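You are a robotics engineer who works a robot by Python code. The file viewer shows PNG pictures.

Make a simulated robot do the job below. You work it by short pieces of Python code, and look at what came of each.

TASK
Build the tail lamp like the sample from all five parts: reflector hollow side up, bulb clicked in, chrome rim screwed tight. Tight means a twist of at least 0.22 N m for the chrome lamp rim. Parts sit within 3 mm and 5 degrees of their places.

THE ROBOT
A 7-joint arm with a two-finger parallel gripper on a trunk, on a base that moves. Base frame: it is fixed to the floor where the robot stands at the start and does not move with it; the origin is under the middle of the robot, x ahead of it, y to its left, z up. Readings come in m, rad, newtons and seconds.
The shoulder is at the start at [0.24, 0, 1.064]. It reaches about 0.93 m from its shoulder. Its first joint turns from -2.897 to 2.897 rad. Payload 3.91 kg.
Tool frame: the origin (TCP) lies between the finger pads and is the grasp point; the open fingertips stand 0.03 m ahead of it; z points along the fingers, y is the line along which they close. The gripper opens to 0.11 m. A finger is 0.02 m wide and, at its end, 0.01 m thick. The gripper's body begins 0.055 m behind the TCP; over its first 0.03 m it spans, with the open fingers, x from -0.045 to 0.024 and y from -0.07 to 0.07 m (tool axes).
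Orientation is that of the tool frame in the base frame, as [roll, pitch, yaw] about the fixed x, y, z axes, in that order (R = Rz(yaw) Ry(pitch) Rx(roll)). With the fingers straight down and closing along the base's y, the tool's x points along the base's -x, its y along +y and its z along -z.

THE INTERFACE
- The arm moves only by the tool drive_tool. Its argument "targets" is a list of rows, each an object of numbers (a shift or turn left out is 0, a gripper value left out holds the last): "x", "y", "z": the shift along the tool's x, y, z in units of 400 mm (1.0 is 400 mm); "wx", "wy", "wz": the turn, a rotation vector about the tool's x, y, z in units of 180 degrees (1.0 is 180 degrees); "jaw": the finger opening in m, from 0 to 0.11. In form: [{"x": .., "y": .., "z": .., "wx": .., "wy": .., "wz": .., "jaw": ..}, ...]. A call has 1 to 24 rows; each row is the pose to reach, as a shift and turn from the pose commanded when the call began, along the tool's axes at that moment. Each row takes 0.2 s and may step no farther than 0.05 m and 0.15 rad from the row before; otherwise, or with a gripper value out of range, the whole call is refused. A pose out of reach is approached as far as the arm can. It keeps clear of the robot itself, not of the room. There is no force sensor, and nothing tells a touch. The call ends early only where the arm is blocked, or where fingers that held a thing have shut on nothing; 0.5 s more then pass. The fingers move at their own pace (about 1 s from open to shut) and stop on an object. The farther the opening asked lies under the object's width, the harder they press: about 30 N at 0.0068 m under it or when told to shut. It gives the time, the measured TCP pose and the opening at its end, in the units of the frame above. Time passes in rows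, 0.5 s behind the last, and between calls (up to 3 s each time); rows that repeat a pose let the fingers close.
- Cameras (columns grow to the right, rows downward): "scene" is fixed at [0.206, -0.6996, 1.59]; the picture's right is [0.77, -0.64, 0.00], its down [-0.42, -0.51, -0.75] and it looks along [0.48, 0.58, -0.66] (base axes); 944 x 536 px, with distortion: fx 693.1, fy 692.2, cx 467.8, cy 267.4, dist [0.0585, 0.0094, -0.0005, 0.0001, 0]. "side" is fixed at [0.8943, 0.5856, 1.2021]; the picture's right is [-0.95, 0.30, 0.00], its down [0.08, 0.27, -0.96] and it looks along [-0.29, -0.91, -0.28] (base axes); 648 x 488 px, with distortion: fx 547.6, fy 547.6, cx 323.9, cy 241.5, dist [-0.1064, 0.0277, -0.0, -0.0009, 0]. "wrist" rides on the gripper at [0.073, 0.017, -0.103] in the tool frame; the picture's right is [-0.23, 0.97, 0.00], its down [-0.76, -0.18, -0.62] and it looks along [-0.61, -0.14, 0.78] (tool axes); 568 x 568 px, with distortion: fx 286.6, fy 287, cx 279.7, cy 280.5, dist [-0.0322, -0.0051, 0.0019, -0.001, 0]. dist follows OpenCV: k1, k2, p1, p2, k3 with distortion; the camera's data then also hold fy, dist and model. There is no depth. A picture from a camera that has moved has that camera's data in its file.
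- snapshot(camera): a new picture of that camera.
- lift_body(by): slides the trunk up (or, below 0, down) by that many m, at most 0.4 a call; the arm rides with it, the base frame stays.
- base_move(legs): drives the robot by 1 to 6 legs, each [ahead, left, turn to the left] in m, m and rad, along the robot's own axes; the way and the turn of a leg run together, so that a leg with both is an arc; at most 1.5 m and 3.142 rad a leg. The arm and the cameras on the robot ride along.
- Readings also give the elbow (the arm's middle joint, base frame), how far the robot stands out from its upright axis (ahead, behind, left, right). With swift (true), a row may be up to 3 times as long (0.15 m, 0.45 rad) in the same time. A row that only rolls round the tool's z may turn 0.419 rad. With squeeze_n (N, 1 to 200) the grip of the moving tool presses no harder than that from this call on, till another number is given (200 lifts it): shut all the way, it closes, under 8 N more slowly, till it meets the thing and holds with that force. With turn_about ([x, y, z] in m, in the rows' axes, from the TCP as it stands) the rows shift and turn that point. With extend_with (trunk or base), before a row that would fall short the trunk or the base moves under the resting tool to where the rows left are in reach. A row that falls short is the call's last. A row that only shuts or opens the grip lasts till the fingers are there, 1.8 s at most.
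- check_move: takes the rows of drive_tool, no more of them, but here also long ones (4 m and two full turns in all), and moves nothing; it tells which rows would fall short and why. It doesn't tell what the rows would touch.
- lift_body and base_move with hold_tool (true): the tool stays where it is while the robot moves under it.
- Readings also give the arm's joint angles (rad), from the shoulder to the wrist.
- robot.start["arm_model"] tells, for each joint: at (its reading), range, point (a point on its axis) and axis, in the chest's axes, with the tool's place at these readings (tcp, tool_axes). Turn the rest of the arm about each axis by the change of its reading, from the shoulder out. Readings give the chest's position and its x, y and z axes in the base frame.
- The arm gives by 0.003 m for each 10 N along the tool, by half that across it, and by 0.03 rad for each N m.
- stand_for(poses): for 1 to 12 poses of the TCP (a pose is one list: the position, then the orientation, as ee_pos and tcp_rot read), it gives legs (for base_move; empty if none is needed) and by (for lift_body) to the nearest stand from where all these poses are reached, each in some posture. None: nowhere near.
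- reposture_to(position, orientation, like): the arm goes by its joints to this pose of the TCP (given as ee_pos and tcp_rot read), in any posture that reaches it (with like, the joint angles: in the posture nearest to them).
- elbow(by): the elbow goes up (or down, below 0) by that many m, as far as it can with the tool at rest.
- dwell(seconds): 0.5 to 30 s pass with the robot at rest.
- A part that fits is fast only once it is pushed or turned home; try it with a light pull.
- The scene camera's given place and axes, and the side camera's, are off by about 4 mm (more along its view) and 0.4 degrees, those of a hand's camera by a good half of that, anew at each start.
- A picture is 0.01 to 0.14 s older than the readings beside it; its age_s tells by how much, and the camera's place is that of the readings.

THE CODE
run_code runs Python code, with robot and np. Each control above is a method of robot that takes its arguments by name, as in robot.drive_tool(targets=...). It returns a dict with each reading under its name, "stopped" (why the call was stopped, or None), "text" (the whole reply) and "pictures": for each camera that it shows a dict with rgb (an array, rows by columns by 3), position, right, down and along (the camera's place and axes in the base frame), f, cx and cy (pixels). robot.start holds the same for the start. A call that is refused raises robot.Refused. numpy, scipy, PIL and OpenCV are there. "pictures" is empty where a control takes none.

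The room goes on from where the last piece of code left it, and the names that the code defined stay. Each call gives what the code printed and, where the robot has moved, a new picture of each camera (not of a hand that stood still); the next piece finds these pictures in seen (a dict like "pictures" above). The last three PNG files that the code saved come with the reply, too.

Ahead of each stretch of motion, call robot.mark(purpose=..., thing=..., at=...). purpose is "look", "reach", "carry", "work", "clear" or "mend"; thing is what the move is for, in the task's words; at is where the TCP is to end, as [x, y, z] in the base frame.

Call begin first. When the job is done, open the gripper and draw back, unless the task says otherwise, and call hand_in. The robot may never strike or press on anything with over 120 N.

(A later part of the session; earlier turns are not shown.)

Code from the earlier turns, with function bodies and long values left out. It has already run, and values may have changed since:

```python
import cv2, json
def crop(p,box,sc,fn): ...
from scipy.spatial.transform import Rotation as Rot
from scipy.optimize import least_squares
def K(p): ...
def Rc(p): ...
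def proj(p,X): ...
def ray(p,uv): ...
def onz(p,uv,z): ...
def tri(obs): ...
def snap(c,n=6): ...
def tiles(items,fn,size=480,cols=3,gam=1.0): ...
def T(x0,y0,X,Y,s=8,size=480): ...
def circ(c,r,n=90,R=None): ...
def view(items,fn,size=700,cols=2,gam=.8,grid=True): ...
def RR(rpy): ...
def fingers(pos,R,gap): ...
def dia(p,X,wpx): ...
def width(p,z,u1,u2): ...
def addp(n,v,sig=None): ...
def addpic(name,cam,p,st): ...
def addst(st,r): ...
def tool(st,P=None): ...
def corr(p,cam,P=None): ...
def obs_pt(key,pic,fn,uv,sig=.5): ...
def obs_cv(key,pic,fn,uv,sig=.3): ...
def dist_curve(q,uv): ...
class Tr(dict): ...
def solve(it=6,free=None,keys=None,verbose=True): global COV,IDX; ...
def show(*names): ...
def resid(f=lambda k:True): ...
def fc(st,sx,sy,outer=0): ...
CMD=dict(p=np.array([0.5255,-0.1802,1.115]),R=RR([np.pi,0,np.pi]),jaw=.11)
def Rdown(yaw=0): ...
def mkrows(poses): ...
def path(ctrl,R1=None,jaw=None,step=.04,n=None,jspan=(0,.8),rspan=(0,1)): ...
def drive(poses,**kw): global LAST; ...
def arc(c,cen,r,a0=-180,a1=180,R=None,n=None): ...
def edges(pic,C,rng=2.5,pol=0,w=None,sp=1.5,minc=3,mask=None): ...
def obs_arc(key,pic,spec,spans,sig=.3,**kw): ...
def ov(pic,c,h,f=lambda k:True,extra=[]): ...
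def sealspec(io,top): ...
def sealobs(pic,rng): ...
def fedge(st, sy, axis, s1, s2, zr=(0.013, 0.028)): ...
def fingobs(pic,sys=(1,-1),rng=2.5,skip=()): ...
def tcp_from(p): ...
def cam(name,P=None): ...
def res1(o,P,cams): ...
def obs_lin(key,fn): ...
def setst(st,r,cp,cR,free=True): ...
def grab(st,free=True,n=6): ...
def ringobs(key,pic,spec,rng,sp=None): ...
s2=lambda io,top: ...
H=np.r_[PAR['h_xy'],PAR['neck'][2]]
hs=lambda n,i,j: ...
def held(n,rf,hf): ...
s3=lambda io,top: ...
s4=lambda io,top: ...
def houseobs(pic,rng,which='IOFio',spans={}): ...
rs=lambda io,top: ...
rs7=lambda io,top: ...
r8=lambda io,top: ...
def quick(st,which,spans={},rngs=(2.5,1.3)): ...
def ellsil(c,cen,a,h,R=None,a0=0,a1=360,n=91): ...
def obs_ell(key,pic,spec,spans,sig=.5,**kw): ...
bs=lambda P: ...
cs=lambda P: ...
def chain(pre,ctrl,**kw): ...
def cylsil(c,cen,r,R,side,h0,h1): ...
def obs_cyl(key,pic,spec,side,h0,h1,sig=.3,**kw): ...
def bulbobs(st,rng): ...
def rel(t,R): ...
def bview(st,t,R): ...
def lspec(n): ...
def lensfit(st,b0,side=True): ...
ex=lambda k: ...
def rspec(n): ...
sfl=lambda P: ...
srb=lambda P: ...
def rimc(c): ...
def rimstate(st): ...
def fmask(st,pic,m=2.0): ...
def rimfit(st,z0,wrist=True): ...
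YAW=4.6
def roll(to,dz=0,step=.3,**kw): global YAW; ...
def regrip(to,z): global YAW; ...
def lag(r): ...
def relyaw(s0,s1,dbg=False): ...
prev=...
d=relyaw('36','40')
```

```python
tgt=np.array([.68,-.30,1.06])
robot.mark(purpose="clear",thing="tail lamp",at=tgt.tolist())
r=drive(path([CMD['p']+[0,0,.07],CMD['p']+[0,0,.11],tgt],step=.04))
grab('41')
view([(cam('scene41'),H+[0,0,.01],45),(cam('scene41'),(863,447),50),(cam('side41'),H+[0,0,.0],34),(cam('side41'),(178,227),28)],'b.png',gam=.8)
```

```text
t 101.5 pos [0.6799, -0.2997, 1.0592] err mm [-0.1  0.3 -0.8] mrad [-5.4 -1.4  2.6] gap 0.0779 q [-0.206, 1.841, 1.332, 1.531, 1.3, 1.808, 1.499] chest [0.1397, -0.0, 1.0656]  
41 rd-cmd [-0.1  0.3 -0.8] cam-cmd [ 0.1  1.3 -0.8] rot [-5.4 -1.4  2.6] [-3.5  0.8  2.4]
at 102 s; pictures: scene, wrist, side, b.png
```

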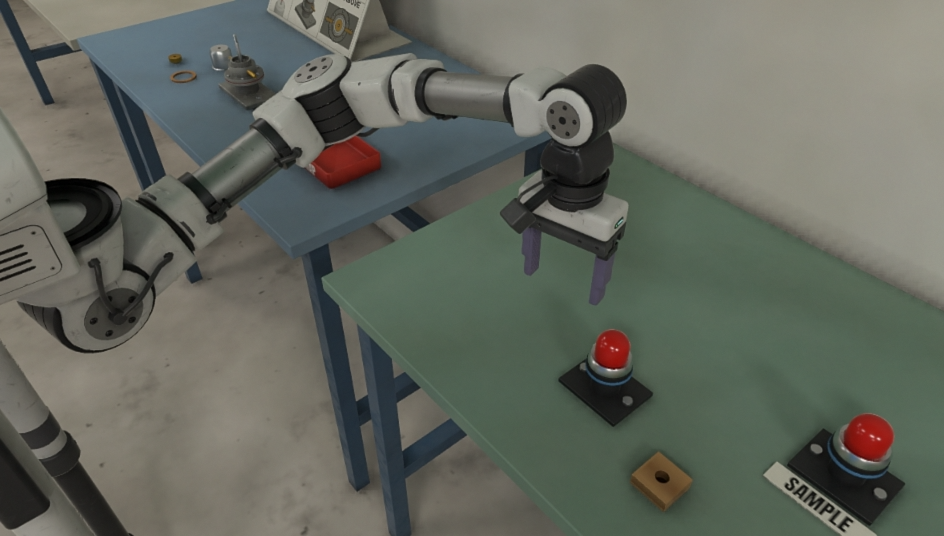

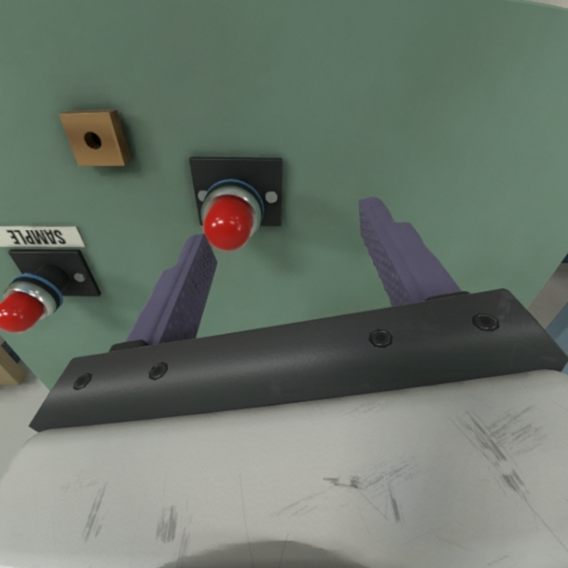

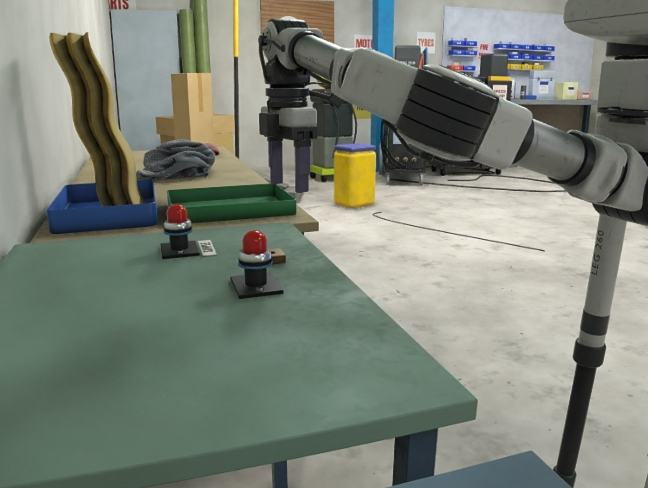

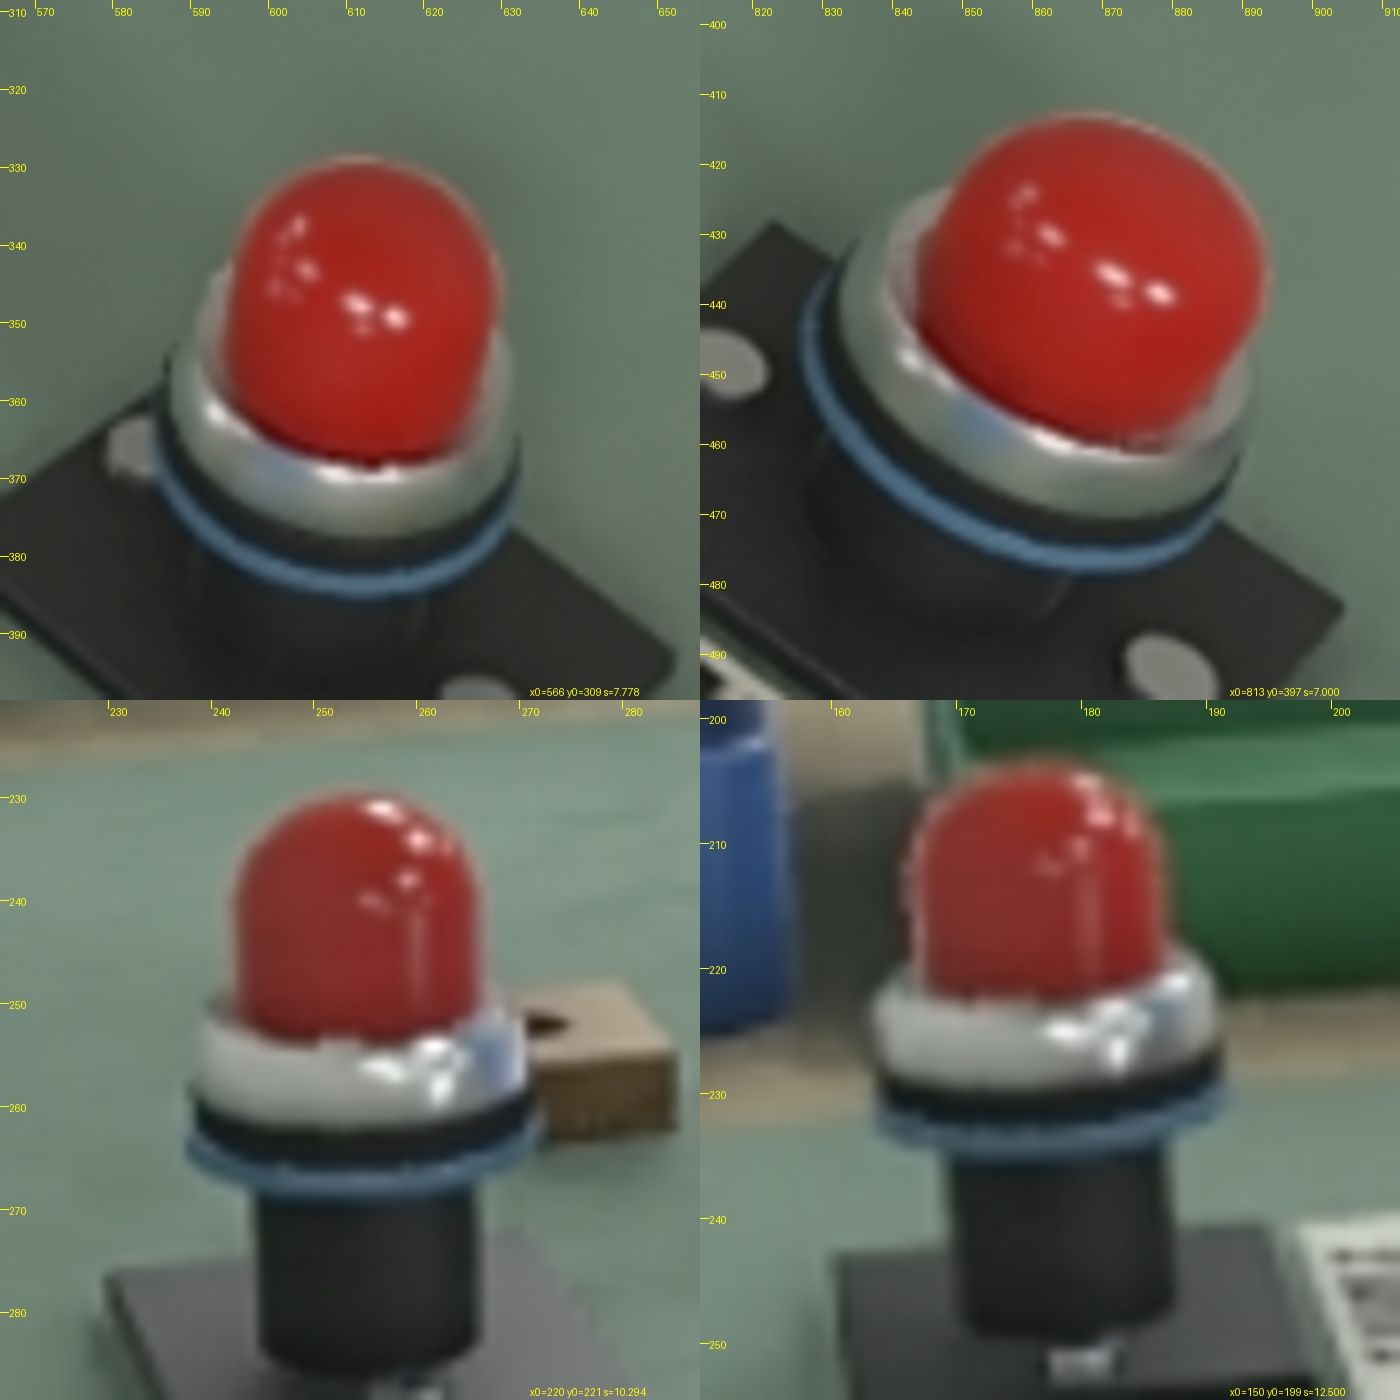

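Request:
hand_in()

```text
Handed in.
```

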